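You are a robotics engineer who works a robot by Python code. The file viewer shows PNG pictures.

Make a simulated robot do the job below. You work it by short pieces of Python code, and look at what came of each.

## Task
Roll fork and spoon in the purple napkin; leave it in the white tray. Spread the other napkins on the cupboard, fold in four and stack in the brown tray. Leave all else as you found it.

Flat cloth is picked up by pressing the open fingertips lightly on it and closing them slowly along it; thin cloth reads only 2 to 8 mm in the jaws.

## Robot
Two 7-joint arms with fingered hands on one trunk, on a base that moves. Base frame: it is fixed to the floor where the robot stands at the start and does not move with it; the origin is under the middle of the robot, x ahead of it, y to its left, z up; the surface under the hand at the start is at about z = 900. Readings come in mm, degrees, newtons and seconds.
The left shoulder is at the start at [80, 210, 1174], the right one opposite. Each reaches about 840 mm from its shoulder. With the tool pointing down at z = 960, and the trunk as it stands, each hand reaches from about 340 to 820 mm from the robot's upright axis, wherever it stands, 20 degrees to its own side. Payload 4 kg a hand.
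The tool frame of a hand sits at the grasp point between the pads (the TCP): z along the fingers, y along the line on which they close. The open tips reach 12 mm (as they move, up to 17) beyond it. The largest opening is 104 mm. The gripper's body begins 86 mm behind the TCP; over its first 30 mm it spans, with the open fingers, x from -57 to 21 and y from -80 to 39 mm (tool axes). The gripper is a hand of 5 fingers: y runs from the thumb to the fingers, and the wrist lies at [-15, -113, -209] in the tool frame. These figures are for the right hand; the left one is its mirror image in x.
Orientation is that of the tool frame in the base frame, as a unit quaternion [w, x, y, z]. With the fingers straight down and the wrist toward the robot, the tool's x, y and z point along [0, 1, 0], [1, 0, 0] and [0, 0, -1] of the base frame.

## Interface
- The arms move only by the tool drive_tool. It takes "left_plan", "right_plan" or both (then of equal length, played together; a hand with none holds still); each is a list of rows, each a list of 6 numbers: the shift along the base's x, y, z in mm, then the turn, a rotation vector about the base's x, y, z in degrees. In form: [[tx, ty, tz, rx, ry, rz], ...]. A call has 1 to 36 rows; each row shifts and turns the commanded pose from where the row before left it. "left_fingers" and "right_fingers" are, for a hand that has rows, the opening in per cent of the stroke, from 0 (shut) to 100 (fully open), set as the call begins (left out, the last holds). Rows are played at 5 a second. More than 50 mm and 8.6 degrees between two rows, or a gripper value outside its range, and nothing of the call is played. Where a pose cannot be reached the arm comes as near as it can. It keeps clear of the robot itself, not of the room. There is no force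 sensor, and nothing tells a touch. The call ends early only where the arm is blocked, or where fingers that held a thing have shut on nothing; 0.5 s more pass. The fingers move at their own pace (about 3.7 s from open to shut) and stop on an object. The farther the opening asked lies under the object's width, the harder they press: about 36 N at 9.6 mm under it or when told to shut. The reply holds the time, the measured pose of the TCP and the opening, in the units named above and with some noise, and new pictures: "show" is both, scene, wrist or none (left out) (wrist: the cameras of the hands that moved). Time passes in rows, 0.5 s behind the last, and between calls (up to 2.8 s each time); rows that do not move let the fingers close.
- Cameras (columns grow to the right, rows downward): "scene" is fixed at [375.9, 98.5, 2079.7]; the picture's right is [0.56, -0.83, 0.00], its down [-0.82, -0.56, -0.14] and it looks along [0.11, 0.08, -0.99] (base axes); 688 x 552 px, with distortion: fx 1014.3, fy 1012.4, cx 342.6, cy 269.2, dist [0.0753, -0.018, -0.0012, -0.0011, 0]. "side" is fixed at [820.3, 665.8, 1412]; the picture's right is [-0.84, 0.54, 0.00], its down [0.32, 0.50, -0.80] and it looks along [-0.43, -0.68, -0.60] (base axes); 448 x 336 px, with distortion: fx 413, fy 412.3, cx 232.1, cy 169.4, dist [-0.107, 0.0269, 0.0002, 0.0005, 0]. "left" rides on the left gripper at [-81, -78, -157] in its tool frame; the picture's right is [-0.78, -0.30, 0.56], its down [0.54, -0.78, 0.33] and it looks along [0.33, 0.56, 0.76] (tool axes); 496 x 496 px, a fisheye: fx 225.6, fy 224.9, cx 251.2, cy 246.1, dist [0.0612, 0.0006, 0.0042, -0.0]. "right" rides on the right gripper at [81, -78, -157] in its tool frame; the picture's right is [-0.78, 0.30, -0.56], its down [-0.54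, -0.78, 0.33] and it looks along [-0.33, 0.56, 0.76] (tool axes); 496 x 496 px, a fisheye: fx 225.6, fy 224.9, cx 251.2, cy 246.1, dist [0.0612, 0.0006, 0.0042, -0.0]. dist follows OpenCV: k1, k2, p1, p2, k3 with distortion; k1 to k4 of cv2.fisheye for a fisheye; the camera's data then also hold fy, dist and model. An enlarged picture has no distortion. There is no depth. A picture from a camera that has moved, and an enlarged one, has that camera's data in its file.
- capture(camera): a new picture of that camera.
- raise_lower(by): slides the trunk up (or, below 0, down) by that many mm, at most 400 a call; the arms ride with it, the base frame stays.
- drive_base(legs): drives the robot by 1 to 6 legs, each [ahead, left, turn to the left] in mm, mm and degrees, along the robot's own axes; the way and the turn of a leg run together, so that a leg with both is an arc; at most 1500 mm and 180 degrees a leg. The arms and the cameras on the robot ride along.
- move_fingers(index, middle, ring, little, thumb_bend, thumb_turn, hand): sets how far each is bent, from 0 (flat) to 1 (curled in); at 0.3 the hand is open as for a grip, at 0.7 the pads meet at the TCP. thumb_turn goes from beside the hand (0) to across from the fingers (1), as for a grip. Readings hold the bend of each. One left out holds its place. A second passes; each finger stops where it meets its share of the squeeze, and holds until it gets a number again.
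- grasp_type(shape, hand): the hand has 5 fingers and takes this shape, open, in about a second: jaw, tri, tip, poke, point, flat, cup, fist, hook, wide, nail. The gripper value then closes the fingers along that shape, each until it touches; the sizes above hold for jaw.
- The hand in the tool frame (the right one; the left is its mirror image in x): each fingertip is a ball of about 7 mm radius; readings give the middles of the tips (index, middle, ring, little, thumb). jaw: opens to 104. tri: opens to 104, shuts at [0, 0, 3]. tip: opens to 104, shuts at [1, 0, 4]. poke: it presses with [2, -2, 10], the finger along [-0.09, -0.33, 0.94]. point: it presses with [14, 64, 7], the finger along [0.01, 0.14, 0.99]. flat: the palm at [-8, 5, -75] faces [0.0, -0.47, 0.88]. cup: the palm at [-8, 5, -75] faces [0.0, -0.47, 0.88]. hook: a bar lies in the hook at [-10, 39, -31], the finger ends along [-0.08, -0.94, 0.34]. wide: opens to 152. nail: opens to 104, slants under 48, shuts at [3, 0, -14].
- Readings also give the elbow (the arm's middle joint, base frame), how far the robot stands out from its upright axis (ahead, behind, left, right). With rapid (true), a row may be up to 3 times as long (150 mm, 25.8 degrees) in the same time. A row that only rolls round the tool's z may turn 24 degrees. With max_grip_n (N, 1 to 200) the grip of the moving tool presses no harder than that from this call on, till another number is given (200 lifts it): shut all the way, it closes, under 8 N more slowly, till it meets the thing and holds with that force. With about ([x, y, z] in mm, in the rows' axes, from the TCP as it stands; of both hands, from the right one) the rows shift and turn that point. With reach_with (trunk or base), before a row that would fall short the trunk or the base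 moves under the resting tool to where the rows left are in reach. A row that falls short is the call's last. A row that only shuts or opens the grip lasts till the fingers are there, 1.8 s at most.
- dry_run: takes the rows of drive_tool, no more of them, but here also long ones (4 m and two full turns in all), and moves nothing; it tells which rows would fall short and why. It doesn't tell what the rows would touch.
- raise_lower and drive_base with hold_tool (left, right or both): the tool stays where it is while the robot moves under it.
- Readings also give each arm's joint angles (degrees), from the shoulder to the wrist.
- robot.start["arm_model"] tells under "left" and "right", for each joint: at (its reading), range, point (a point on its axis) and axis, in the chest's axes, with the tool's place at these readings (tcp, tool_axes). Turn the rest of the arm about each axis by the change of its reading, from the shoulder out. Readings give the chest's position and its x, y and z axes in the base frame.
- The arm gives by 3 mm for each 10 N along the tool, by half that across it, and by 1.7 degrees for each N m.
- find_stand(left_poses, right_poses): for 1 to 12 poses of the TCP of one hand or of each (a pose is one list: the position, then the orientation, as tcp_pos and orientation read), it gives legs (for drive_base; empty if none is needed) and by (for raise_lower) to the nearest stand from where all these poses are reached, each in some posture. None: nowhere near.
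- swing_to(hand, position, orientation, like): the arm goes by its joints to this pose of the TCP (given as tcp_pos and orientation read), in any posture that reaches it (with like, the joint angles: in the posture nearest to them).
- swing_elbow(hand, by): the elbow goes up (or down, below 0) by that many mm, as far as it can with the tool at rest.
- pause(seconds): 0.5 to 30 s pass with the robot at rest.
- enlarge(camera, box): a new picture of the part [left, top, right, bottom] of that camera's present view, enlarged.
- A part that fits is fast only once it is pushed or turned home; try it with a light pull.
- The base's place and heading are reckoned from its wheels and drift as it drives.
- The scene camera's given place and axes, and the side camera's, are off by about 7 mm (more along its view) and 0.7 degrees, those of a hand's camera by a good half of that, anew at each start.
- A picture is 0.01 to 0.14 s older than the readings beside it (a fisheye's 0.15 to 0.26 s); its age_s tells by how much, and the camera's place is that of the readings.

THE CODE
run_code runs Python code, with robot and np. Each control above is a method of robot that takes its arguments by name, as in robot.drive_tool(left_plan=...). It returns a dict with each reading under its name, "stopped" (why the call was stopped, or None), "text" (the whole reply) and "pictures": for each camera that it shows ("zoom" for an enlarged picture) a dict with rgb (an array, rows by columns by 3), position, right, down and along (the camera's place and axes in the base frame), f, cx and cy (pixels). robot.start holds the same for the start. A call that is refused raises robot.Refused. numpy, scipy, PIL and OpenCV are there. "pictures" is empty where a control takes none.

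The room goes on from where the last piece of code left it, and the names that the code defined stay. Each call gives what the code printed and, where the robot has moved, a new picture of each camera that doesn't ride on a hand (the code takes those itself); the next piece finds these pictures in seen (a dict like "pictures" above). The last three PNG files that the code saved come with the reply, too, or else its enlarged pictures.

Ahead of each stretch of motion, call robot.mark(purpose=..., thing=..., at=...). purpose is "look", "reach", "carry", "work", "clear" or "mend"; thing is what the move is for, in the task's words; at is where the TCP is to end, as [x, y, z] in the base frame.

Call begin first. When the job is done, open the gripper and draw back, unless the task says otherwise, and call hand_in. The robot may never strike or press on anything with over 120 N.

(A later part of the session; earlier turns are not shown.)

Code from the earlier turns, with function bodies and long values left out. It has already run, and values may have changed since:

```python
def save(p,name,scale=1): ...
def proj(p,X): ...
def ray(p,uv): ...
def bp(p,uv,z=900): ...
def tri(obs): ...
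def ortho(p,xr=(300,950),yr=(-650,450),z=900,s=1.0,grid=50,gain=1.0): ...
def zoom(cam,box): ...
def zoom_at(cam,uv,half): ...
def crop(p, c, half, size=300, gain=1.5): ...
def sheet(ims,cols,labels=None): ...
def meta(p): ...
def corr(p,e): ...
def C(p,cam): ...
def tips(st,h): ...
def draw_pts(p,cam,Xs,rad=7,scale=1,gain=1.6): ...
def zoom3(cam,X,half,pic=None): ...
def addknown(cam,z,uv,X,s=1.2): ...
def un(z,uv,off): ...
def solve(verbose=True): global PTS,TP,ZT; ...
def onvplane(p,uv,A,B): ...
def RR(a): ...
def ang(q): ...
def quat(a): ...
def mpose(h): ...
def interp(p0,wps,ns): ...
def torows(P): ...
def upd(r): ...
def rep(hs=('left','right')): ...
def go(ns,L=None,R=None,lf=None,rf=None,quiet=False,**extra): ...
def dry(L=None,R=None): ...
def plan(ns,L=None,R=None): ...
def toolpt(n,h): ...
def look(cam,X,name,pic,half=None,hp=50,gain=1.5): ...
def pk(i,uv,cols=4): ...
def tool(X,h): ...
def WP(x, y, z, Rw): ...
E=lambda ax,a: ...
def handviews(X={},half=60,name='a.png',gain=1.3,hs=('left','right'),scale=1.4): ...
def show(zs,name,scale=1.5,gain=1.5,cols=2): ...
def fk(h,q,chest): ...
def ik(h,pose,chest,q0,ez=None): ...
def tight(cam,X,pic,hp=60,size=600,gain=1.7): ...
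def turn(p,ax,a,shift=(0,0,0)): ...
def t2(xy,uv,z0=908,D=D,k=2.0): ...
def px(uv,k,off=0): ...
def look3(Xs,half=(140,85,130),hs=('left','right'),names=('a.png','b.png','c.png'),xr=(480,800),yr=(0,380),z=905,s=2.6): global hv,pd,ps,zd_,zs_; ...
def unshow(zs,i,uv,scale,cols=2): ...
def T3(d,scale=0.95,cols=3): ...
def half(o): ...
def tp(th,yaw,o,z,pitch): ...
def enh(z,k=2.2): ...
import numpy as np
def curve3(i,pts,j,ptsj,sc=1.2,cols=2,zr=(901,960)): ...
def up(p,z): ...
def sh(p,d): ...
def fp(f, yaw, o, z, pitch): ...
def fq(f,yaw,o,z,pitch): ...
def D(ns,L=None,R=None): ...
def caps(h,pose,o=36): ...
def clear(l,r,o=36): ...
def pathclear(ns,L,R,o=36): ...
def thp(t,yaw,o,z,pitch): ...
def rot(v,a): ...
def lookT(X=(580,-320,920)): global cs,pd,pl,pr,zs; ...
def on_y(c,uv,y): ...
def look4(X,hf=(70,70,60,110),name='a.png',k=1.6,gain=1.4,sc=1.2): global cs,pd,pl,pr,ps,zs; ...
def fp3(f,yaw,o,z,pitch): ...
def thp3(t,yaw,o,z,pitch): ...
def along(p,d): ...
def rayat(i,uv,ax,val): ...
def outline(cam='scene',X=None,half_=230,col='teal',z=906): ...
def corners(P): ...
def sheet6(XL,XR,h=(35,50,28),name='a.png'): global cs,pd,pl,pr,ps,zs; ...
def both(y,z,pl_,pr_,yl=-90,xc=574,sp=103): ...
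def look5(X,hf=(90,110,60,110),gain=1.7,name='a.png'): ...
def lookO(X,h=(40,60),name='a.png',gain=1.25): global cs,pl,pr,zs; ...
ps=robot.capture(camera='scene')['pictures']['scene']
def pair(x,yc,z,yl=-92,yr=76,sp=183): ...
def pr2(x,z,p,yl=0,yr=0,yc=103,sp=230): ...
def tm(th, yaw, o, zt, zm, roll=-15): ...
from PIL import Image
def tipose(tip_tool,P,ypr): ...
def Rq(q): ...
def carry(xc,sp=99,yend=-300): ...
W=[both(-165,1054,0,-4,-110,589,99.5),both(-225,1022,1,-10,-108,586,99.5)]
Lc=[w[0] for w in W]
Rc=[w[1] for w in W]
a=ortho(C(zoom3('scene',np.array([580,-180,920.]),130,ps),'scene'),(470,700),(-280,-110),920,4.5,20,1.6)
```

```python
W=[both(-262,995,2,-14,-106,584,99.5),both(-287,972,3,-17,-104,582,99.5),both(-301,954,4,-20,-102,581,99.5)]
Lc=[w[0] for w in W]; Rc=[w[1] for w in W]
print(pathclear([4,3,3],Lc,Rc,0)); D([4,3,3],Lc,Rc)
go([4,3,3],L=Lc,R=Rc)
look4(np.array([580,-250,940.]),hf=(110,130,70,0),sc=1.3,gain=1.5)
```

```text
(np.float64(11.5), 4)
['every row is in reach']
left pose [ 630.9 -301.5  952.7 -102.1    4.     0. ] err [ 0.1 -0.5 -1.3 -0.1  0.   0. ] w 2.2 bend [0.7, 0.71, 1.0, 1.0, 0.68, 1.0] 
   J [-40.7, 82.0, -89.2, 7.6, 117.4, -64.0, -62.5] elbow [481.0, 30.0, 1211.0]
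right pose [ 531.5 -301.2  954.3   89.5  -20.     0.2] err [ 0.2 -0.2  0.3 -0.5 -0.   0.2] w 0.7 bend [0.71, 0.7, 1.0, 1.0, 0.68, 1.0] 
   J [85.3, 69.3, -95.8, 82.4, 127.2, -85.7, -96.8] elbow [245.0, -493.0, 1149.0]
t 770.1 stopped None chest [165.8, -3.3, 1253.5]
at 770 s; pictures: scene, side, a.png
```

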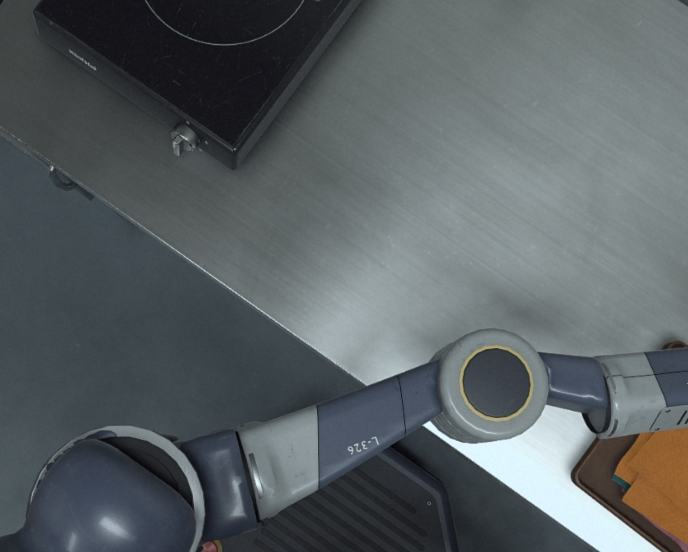

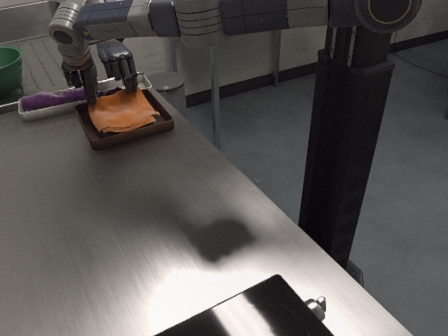

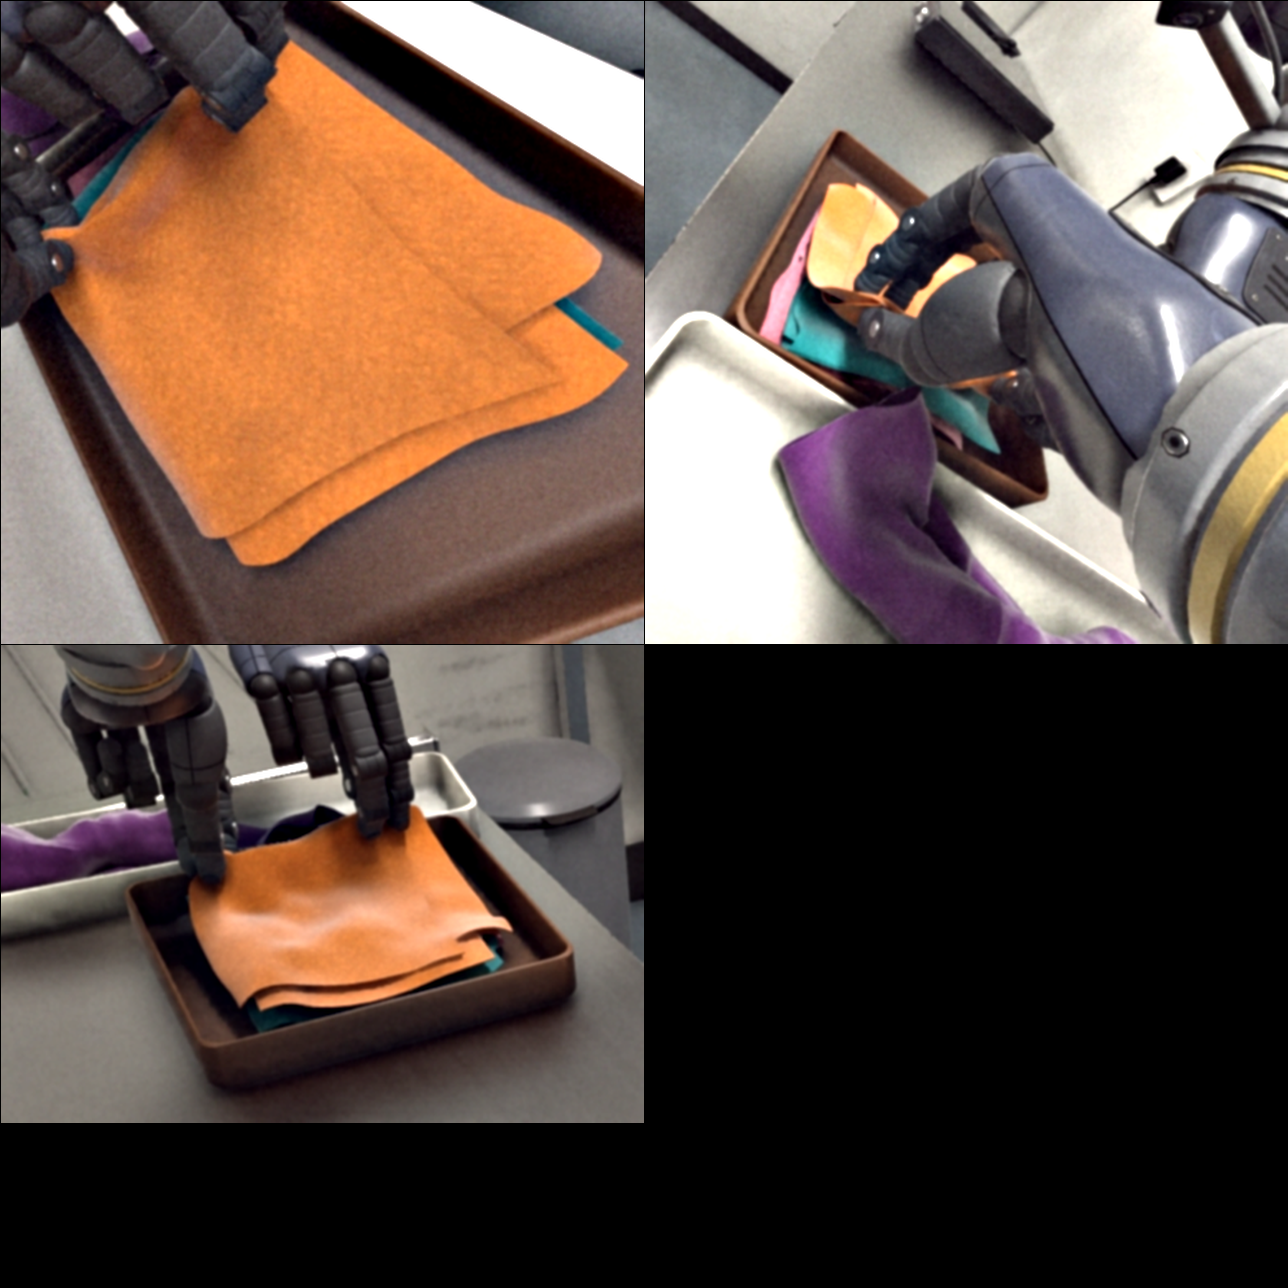

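```python
robot.mark(purpose="clear",thing="orange napkin",at=[632,-285,1015])
La=[[629,-305,958,-99,0,0]]; Ra=[[529,-307,960,90,-14,0]]
Lb=[[632,-285,1015,-95,-3,0]]; Rb=[[520,-315,1020,85,-8,0]]
print(pathclear([5,5],La+Lb,Ra+Rb,25)); D([5,5],La+Lb,Ra+Rb)
go([5],L=La,R=Ra,lf=25,rf=25)
look4(np.array([580,-280,940.]),hf=(110,110,70,0),sc=1.3,gain=1.5)
```

```text
(np.float64(11.6), 0)
['every row is in reach']
left pose [ 628.3 -304.   957.4  -99.1   -0.1   -0.3] err [-0.7  1.  -0.6 -0.1 -0.1 -0.3] w 28.9 bend [0.6, 0.6, 0.95, 0.96, 0.58, 1.0] 
   J [-33.7, 81.3, -89.1, 20.0, 116.6, -57.9, -55.9] elbow [501.0, 61.0, 1208.0]
right pose [ 529.1 -306.9  960.    89.6  -14.2    0.3] err [ 0.1  0.1  0.  -0.4 -0.2  0.3] w 27.8 bend [0.6, 0.6, 0.95, 0.96, 0.59, 1.0] 
   J [85.7, 72.3, -95.6, 86.4, 124.1, -83.9, -93.2] elbow [243.0, -498.0, 1164.0]
t 772.4 stopped None chest [165.9, -3.2, 1253.5]
at 772 s; pictures: scene, side, a.png
```

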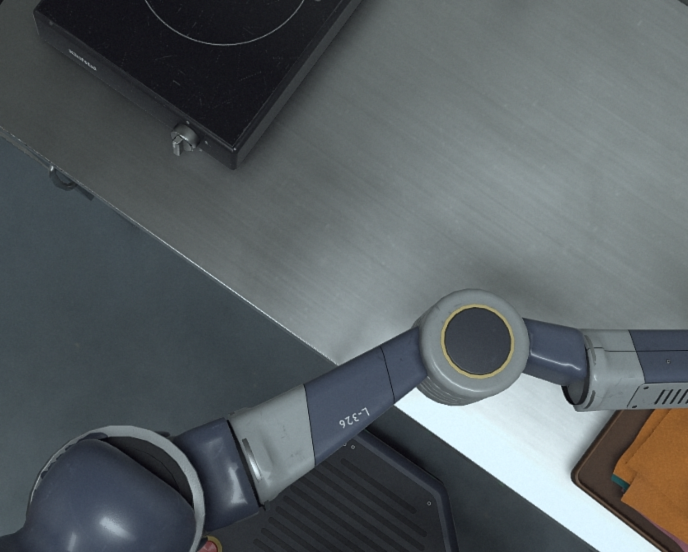

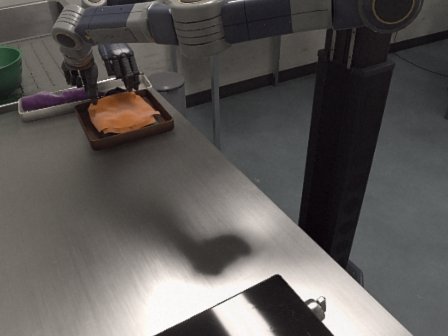

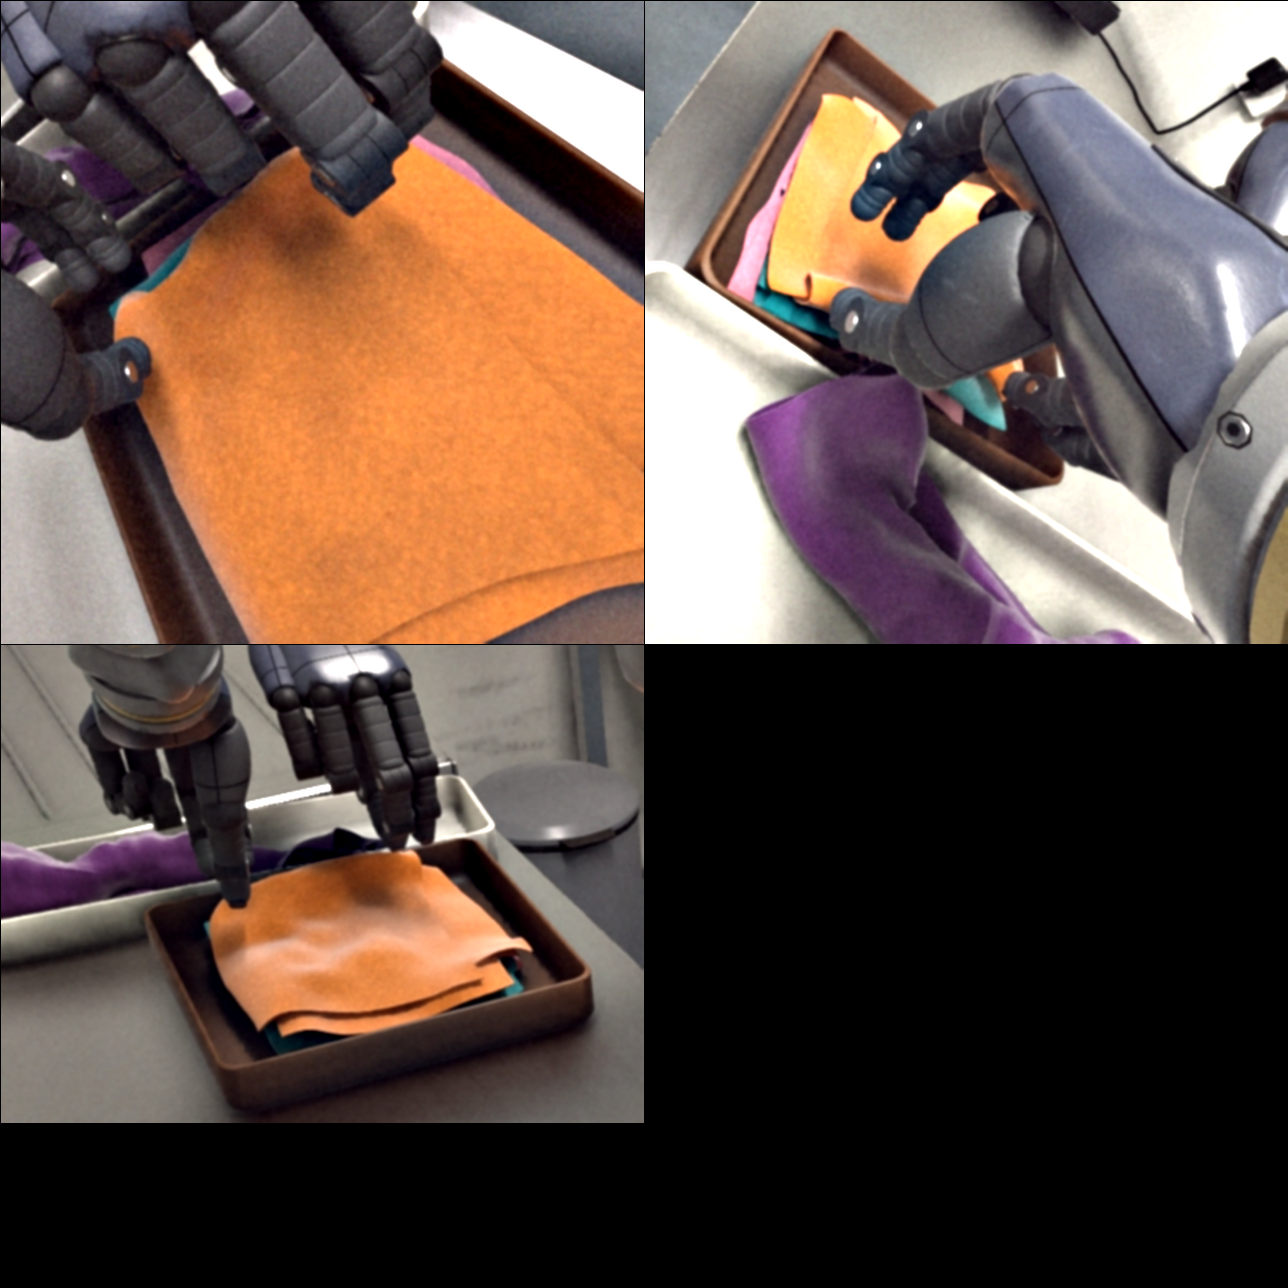

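```python
Lb=[[634,-275,1020,-92,-3,0]]; Rb=[[510,-325,1035,80,-6,0]]
print(pathclear([6],Lb,Rb,25))
go([6],L=Lb,R=Rb)
look4(np.array([590,-320,930.]),hf=(120,150,110,0),sc=1.5,gain=1.4)
```

```text
(np.float64(14.9), 0)
left pose [ 632.8 -274.1 1019.2  -91.9   -2.8   -0.4] err [-1.2  0.9 -0.8  0.1  0.2 -0.4] w 28.9 bend [0.6, 0.6, 0.95, 0.96, 0.58, 1.0] 
   J [-19.6, 88.2, -94.0, 43.2, 115.1, -52.2, -37.7] elbow [532.0, 127.0, 1246.0]
right pose [ 510.4 -324.8 1035.3   79.5   -6.2    0.1] err [ 0.4  0.2  0.3 -0.5 -0.2  0.1] w 27.8 bend [0.6, 0.6, 0.95, 0.96, 0.59, 1.0] 
   J [93.8, 83.9, -89.2, 99.6, 125.8, -80.5, -77.0] elbow [202.0, -507.0, 1222.0]
t 774.1 stopped None chest [165.7, -3.0, 1253.7]
at 774 s; pictures: scene, side, a.png
```

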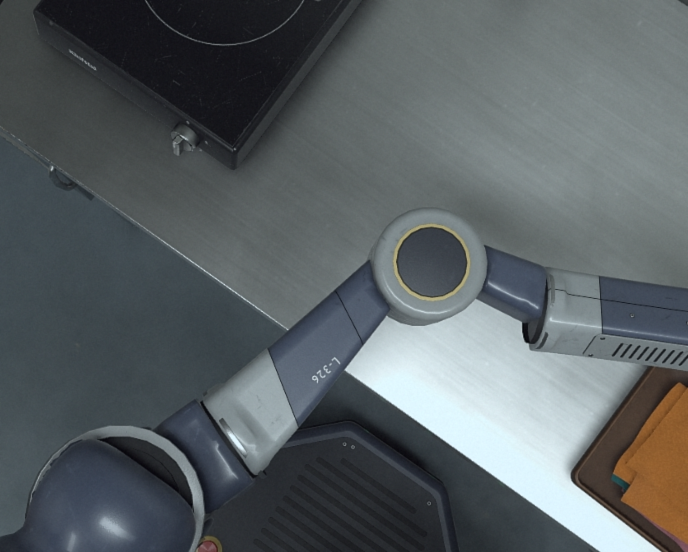

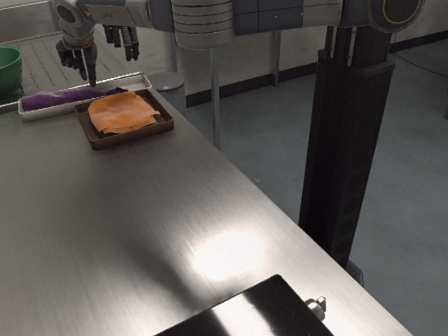

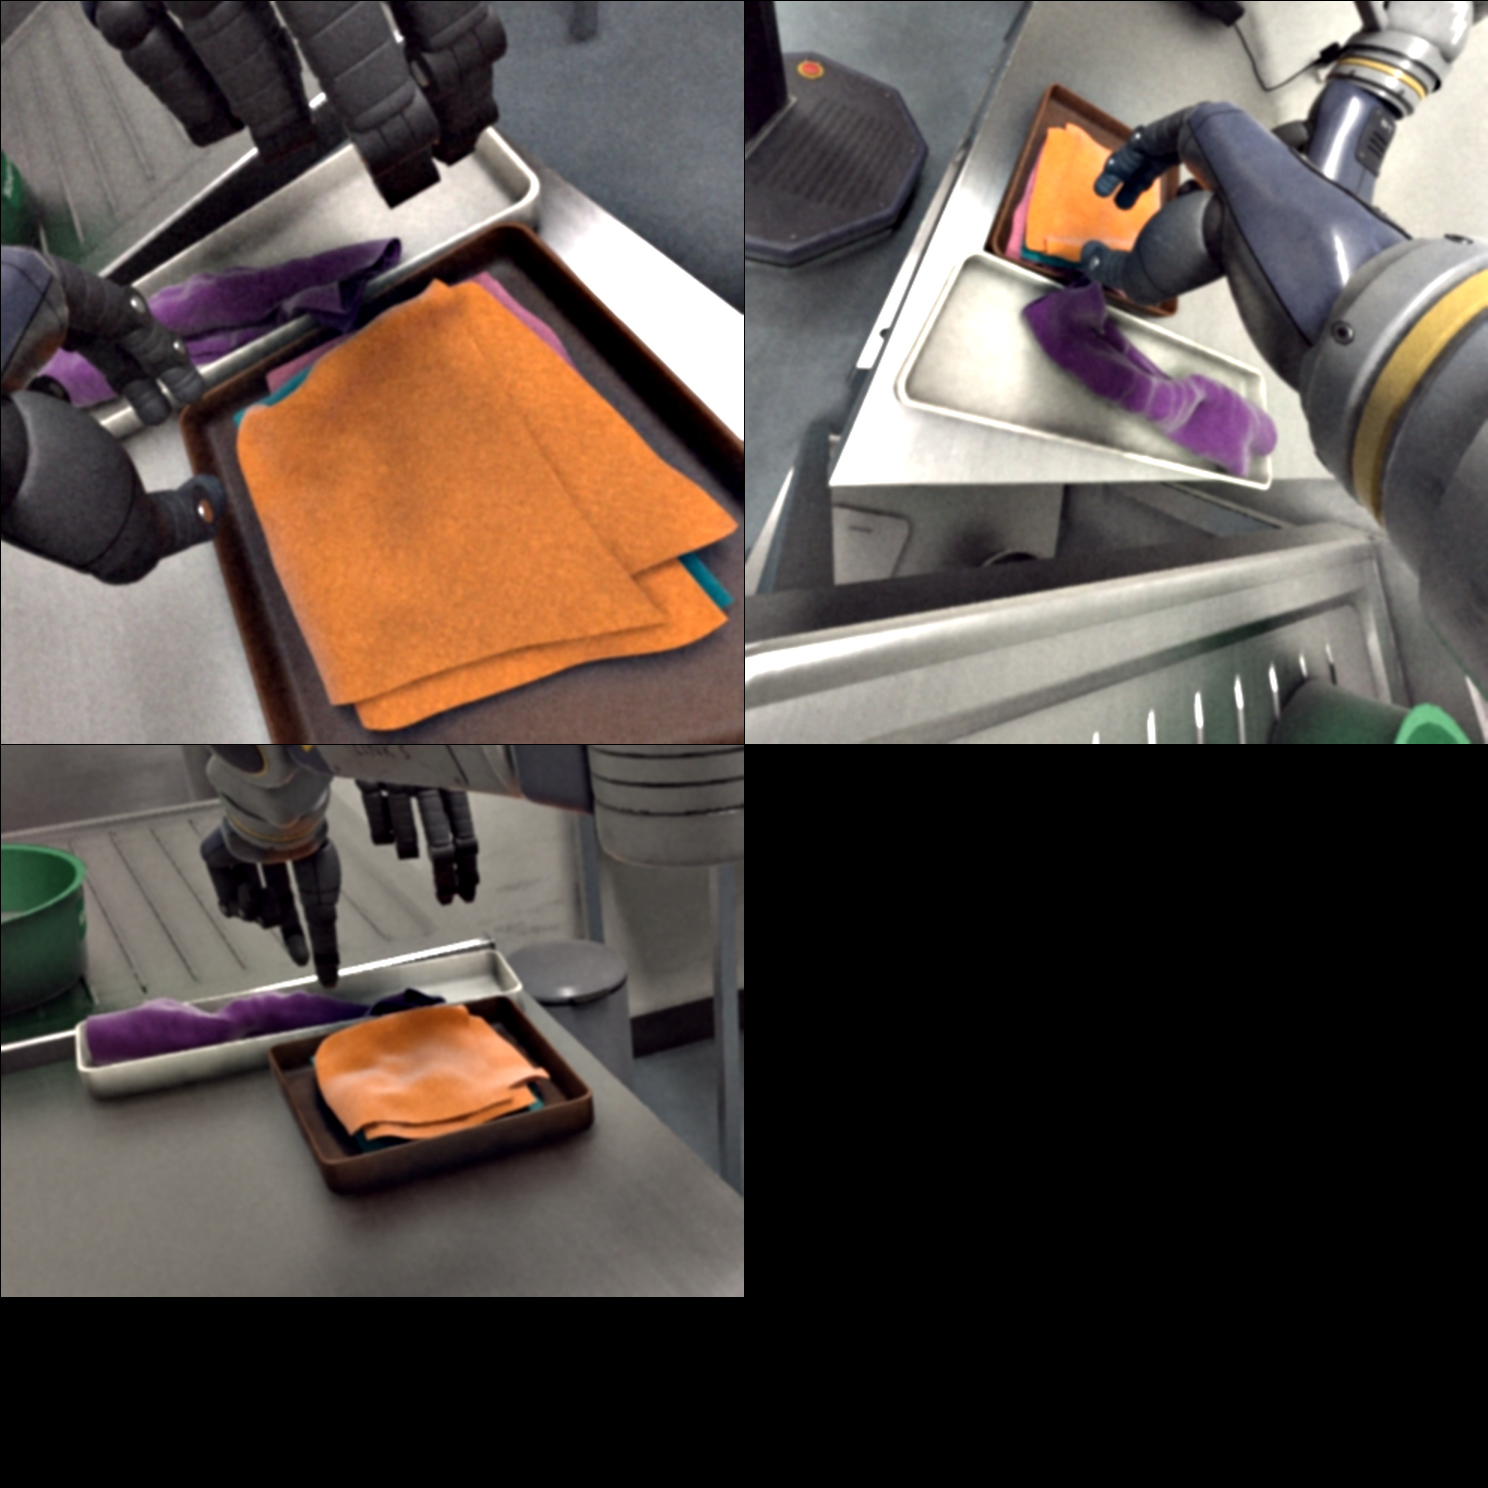

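```python
pr=robot.capture(camera='right')['pictures']['right']; pl=robot.capture(camera='left')['pictures']['left']; pd=robot.capture(camera='side')['pictures']['side']
z1=zoom3('right',np.array([680,-375,920.]),75,pr); z2=zoom3('right',np.array([575,-340,930.]),35,pr)
z3=zoom3('left',np.array([575,-335,930.]),30,pl); z4=zoom3('side',np.array([690,-370,920.]),65,pd)
zs=[z1,z2,z3,z4]; cs=[C(z,c) for z,c in zip(zs,('right','right','left','side'))]
show([enh(z,1.8) for z in zs],'a.png',1.6,1.5,2)
a=ortho(C(z1,'right'),(520,860),(-460,-290),922,4,20,1.4); a.save('b.png')
```

```text
at 774 s; pictures: a.png, b.png
```

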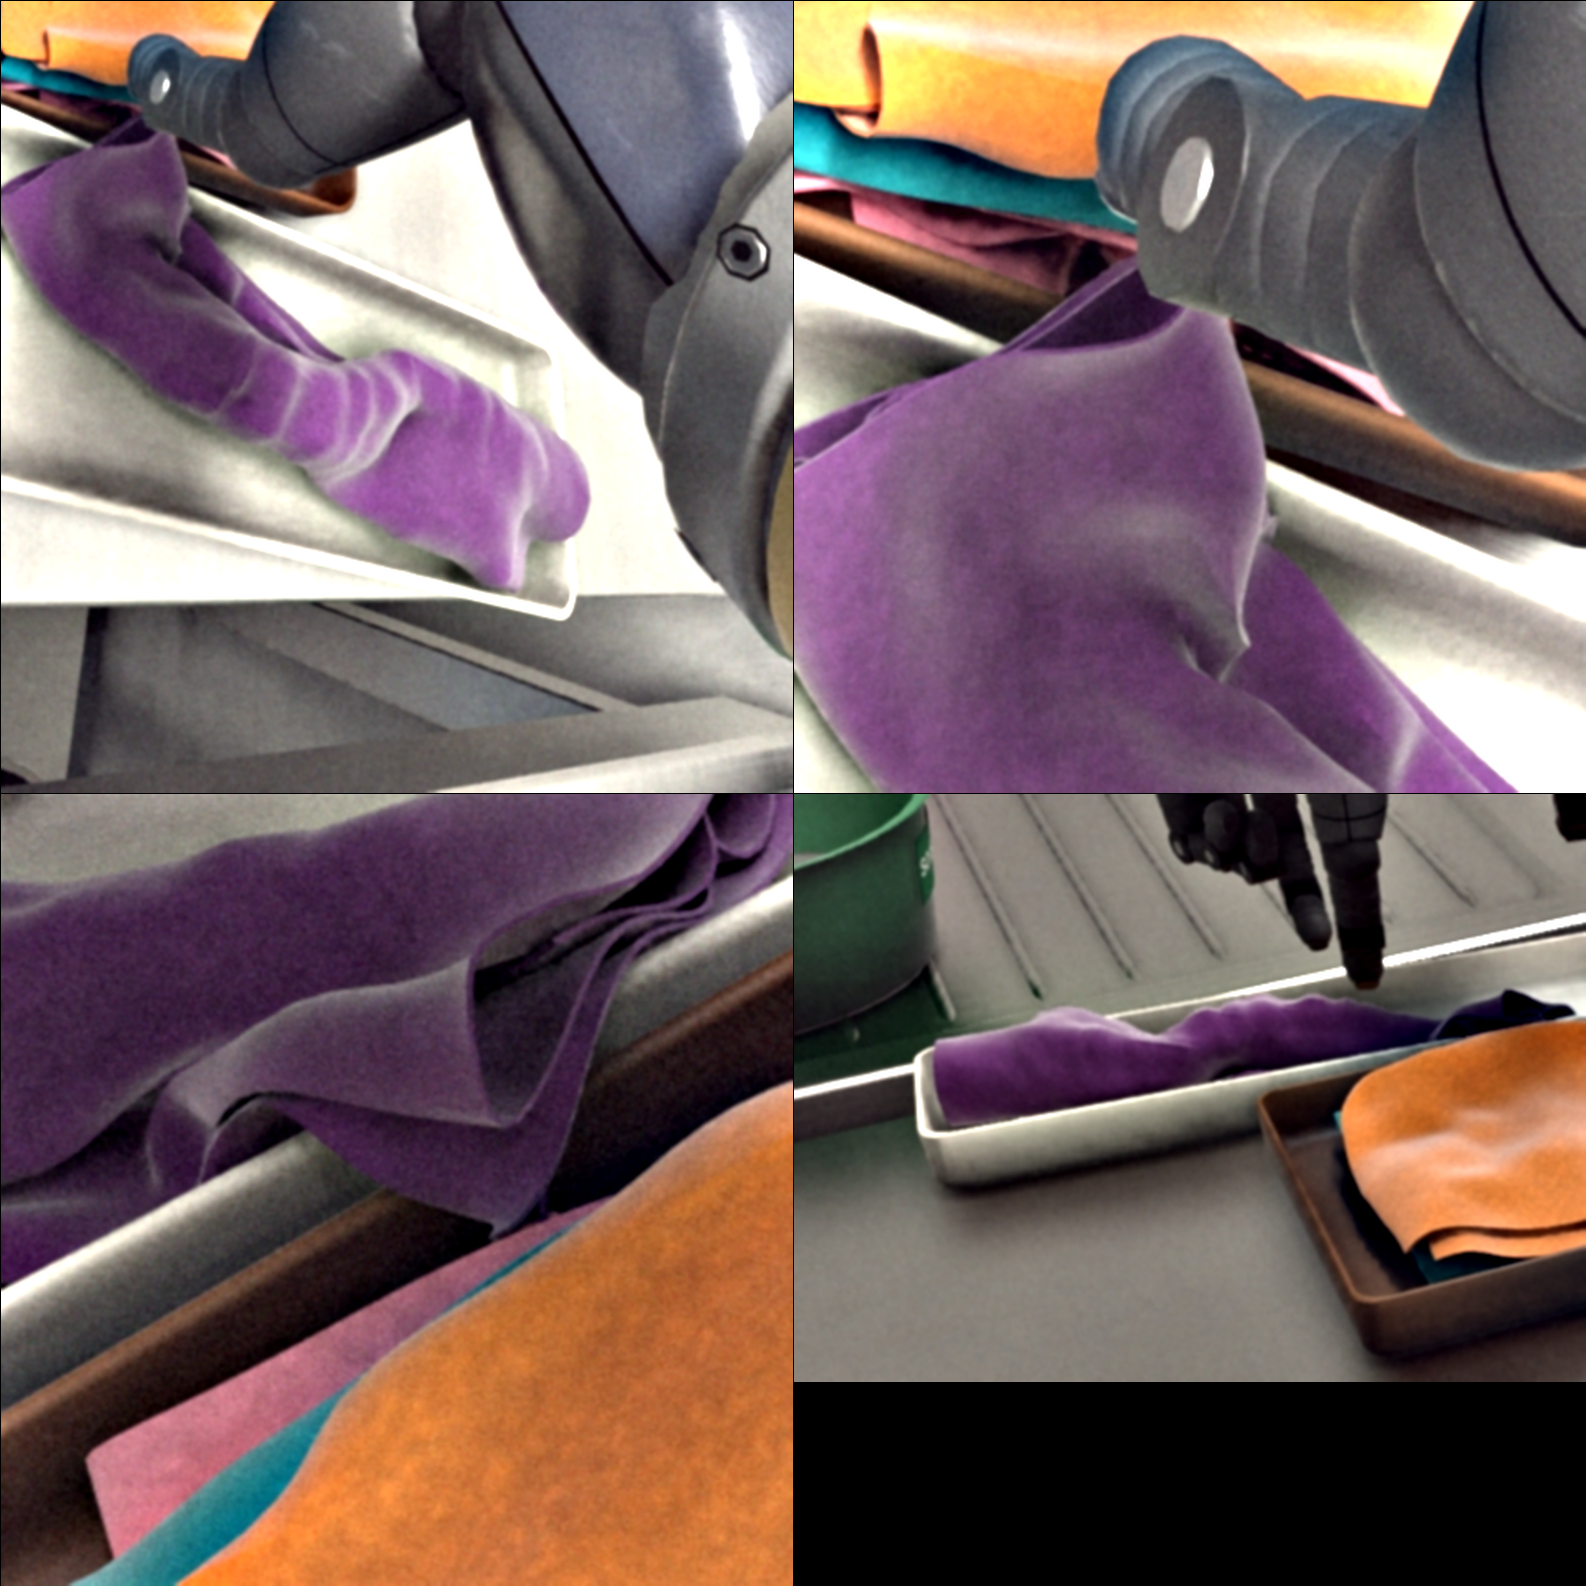

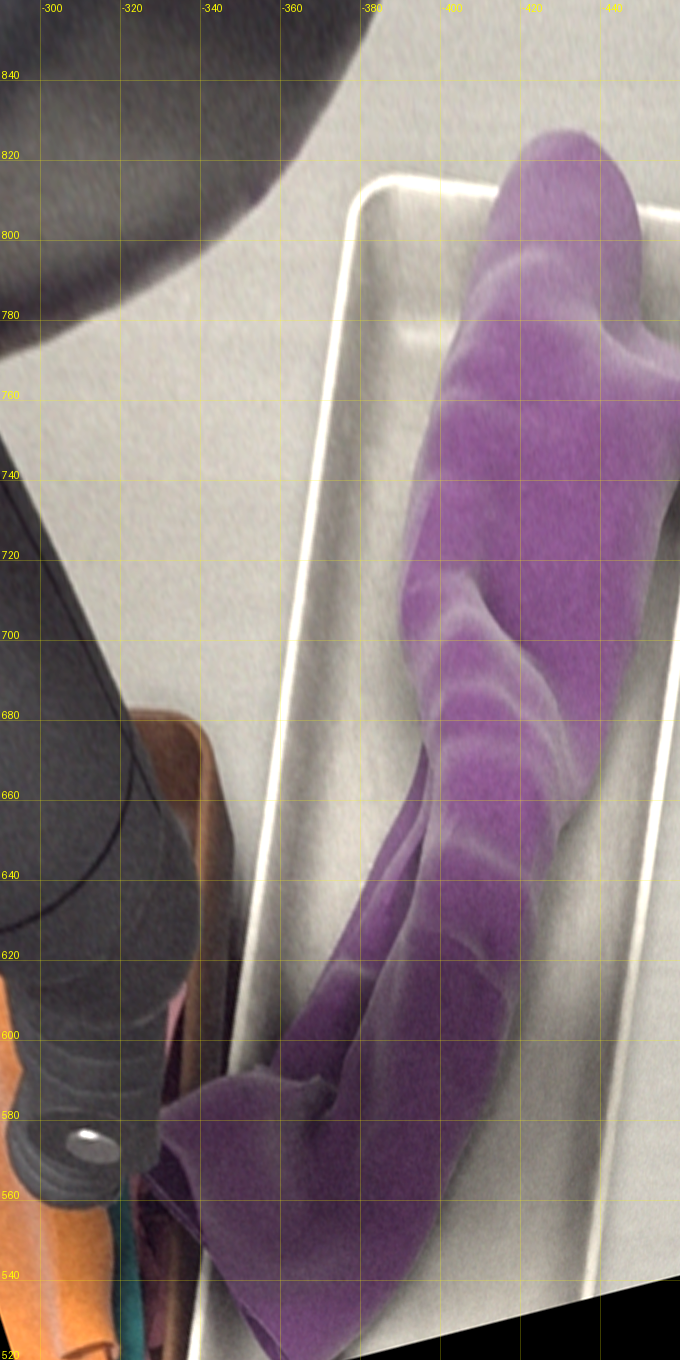

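```python
Le_=[[620,-150,1060,-75,-2,0],[520,140,1080,-25,0,0]]; Re_=[[485,-322,1075,66,-3,0],[430,-300,1090,35,0,0]]
print(pathclear([5,10],Le_,Re_,100)); D([5,10],Le_,Re_)
robot.mark(purpose="clear",thing="napkins and trays",at=[520,140,1080])
go([5,10],L=Le_,R=Re_,lf=100,rf=100)
ps=robot.capture(camera='scene')['pictures']['scene']; pd=robot.capture(camera='side')['pictures']['side']
st=robot.start['pictures']
im=Image.new('RGB',(1376,552)); im.paste(Image.fromarray(st['scene']['rgb']),(0,0)); im.paste(Image.fromarray(ps['rgb']),(688,0)); im.save('a.png')
im=Image.new('RGB',(1792,672)); im.paste(Image.fromarray(st['side']['rgb']).resize((896,672),Image.LANCZOS),(0,0)); im.paste(Image.fromarray(pd['rgb']).resize((896,672),Image.LANCZOS),(896,0)); im.save('b.png')
look4(np.array([600,-300,925.]),hf=(90,150,85,0),sc=1.5,gain=1.4,name='c.png')
```

```text
(np.float64(45.1), 0)
['every row is in reach']
left pose [ 519.5  140.2 1079.8  -25.3   -0.1   -0.1] err [-0.5  0.2 -0.2 -0.3 -0.1 -0.1] w 98.4 bend [0.3, 0.3, 0.95, 0.96, 0.33, 0.97] 
   J [68.0, 100.0, -81.7, 137.2, 74.5, -62.9, 52.0] elbow [336.0, 491.0, 1303.0]
right pose [ 430.4 -299.4 1090.2   35.1   -0.3    0.2] err [ 0.4  0.6  0.2  0.1 -0.3  0.2] w 96.2 bend [0.31, 0.3, 0.95, 0.96, 0.34, 0.97] 
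   J [106.7, 54.4, -52.2, 133.4, 97.9, -104.4, -15.9] elbow [159.0, -433.0, 1069.0]
t 778.4 stopped None chest [164.6, -0.9, 1253.6]
at 781 s; pictures: scene, side, a.png, b.png, c.png
```

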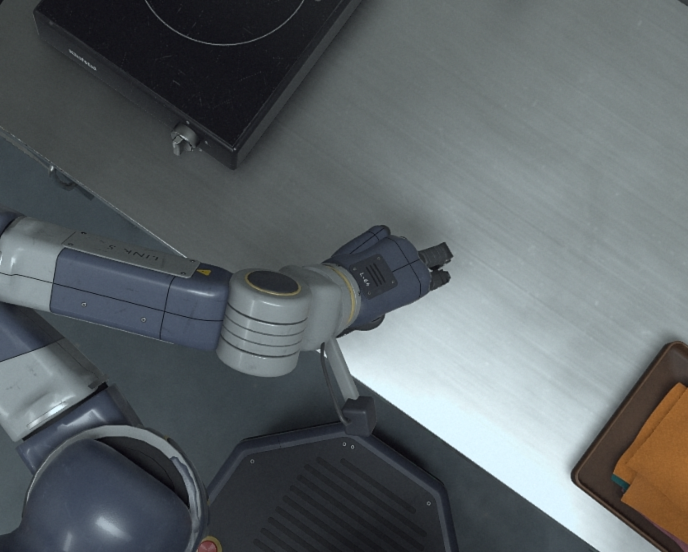

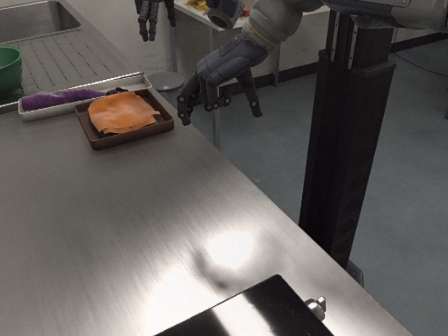

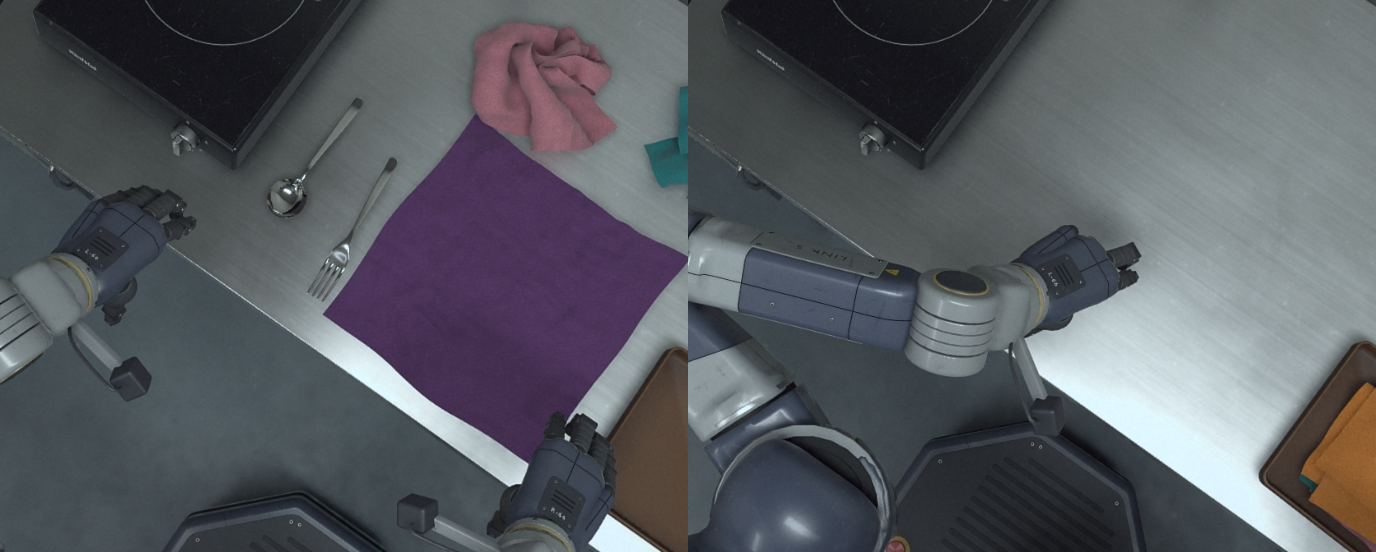

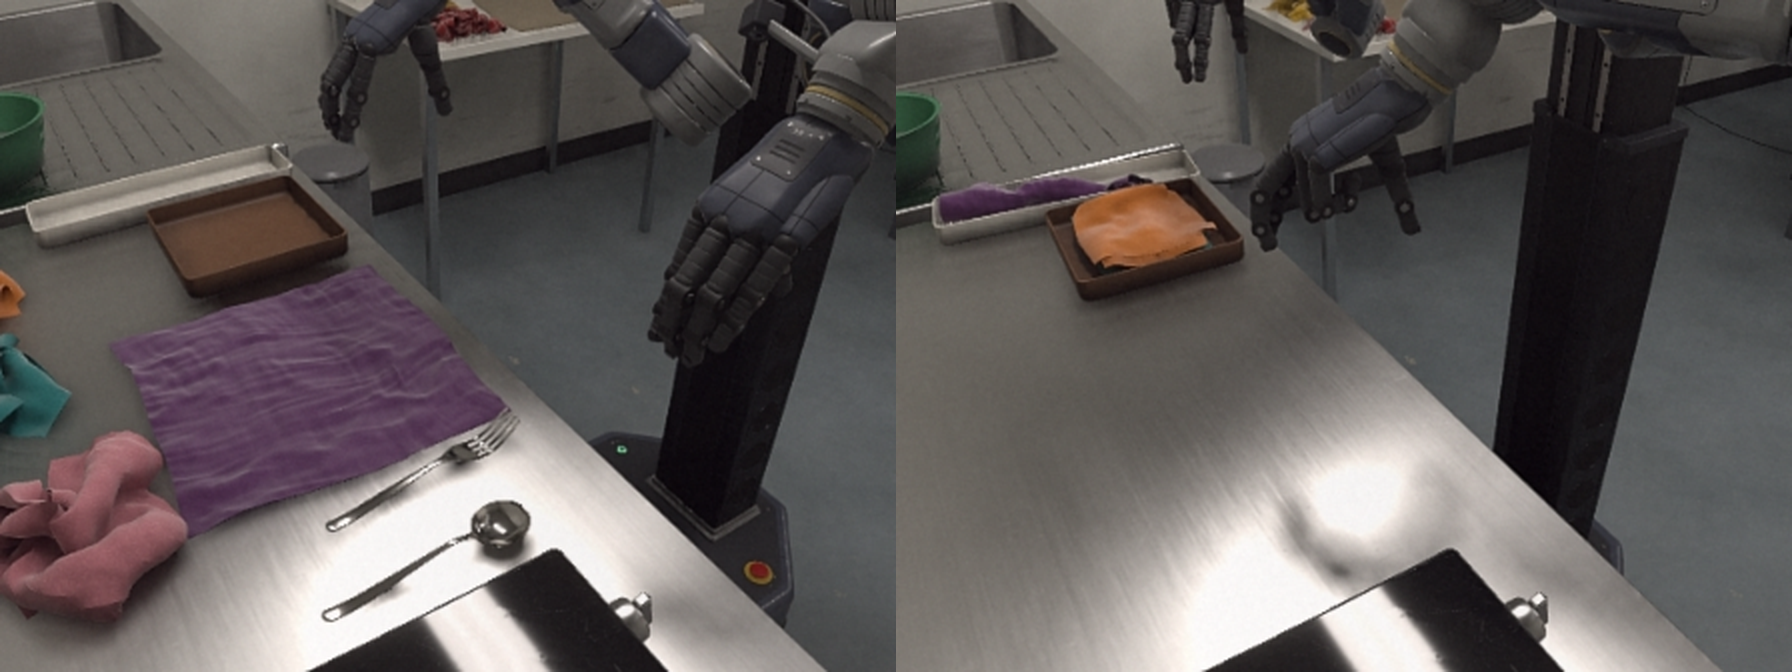

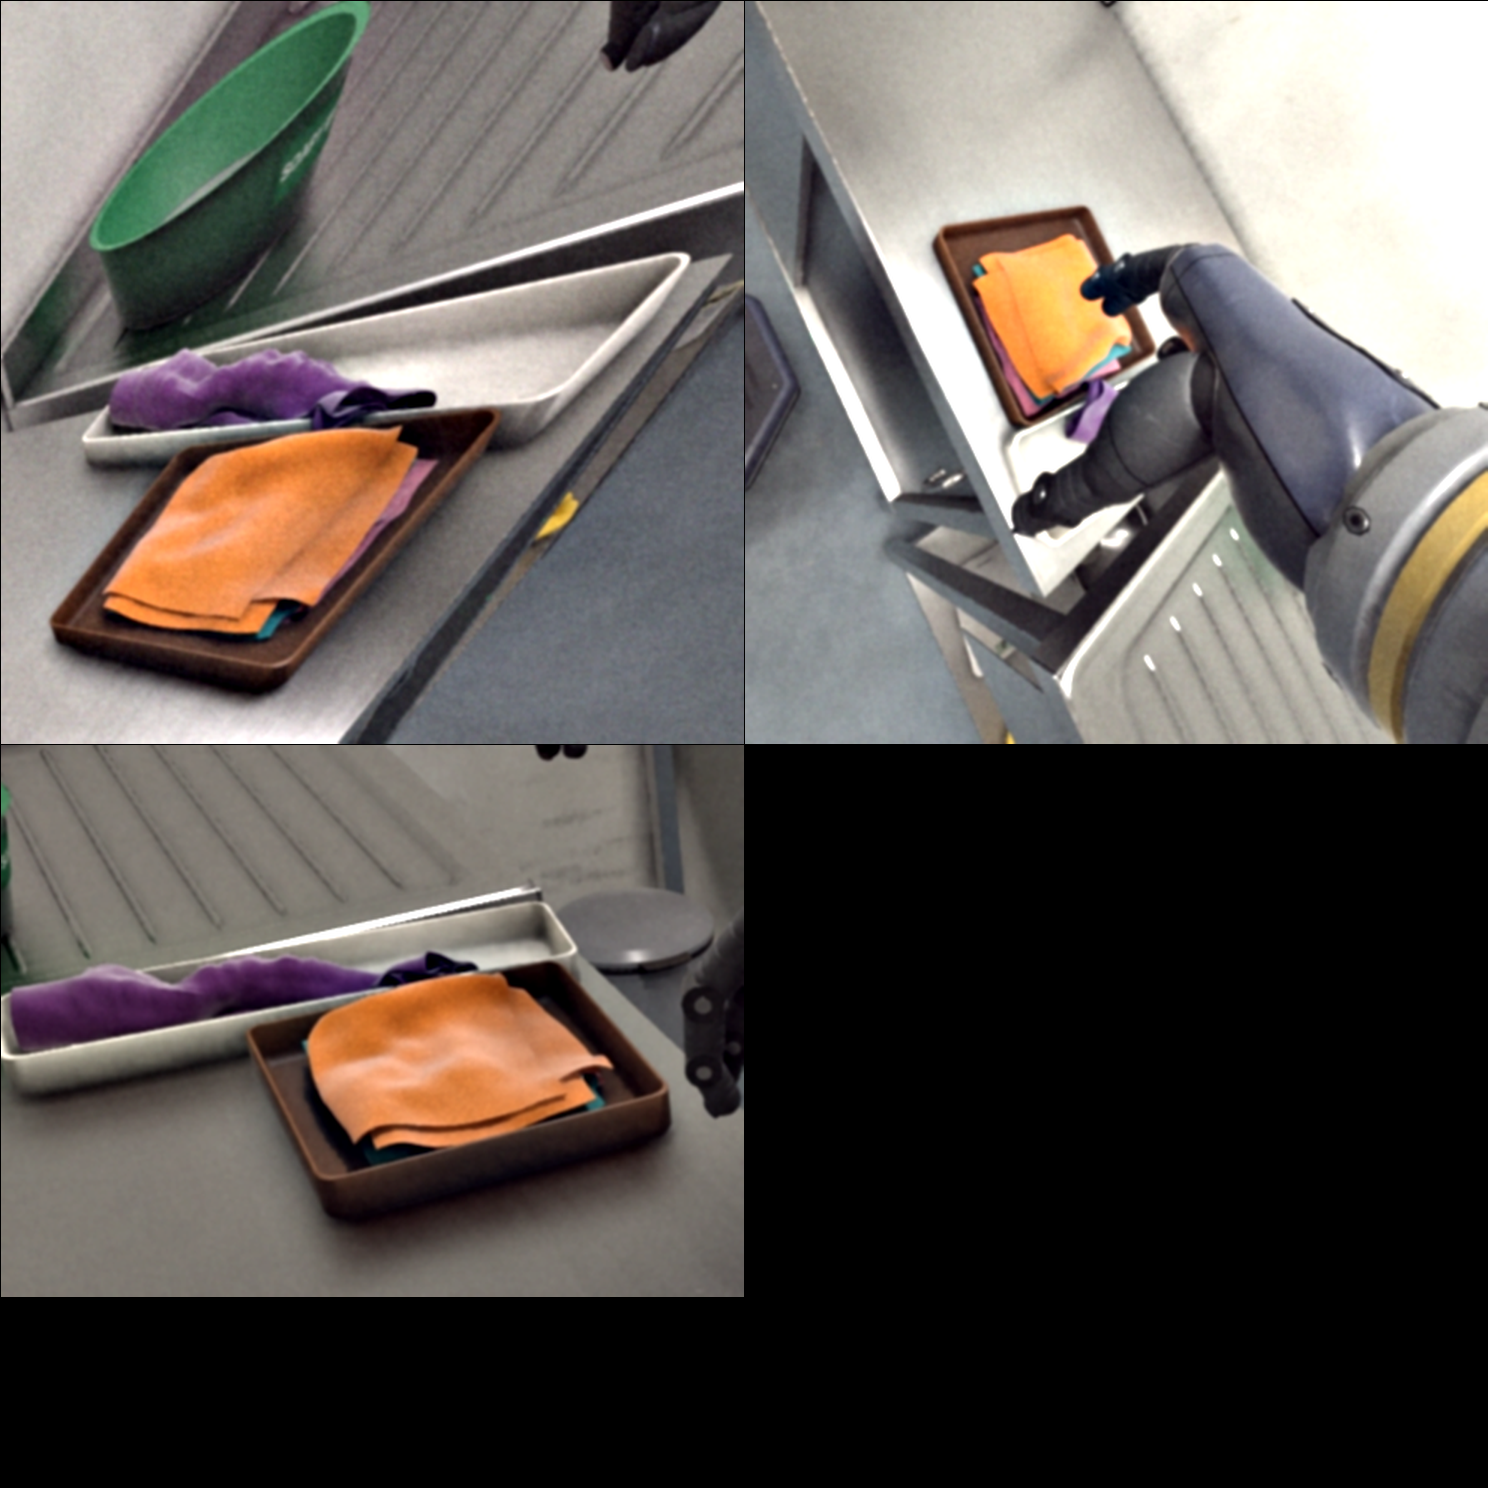

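Request:
hand_in()

```text
Handed in.
```

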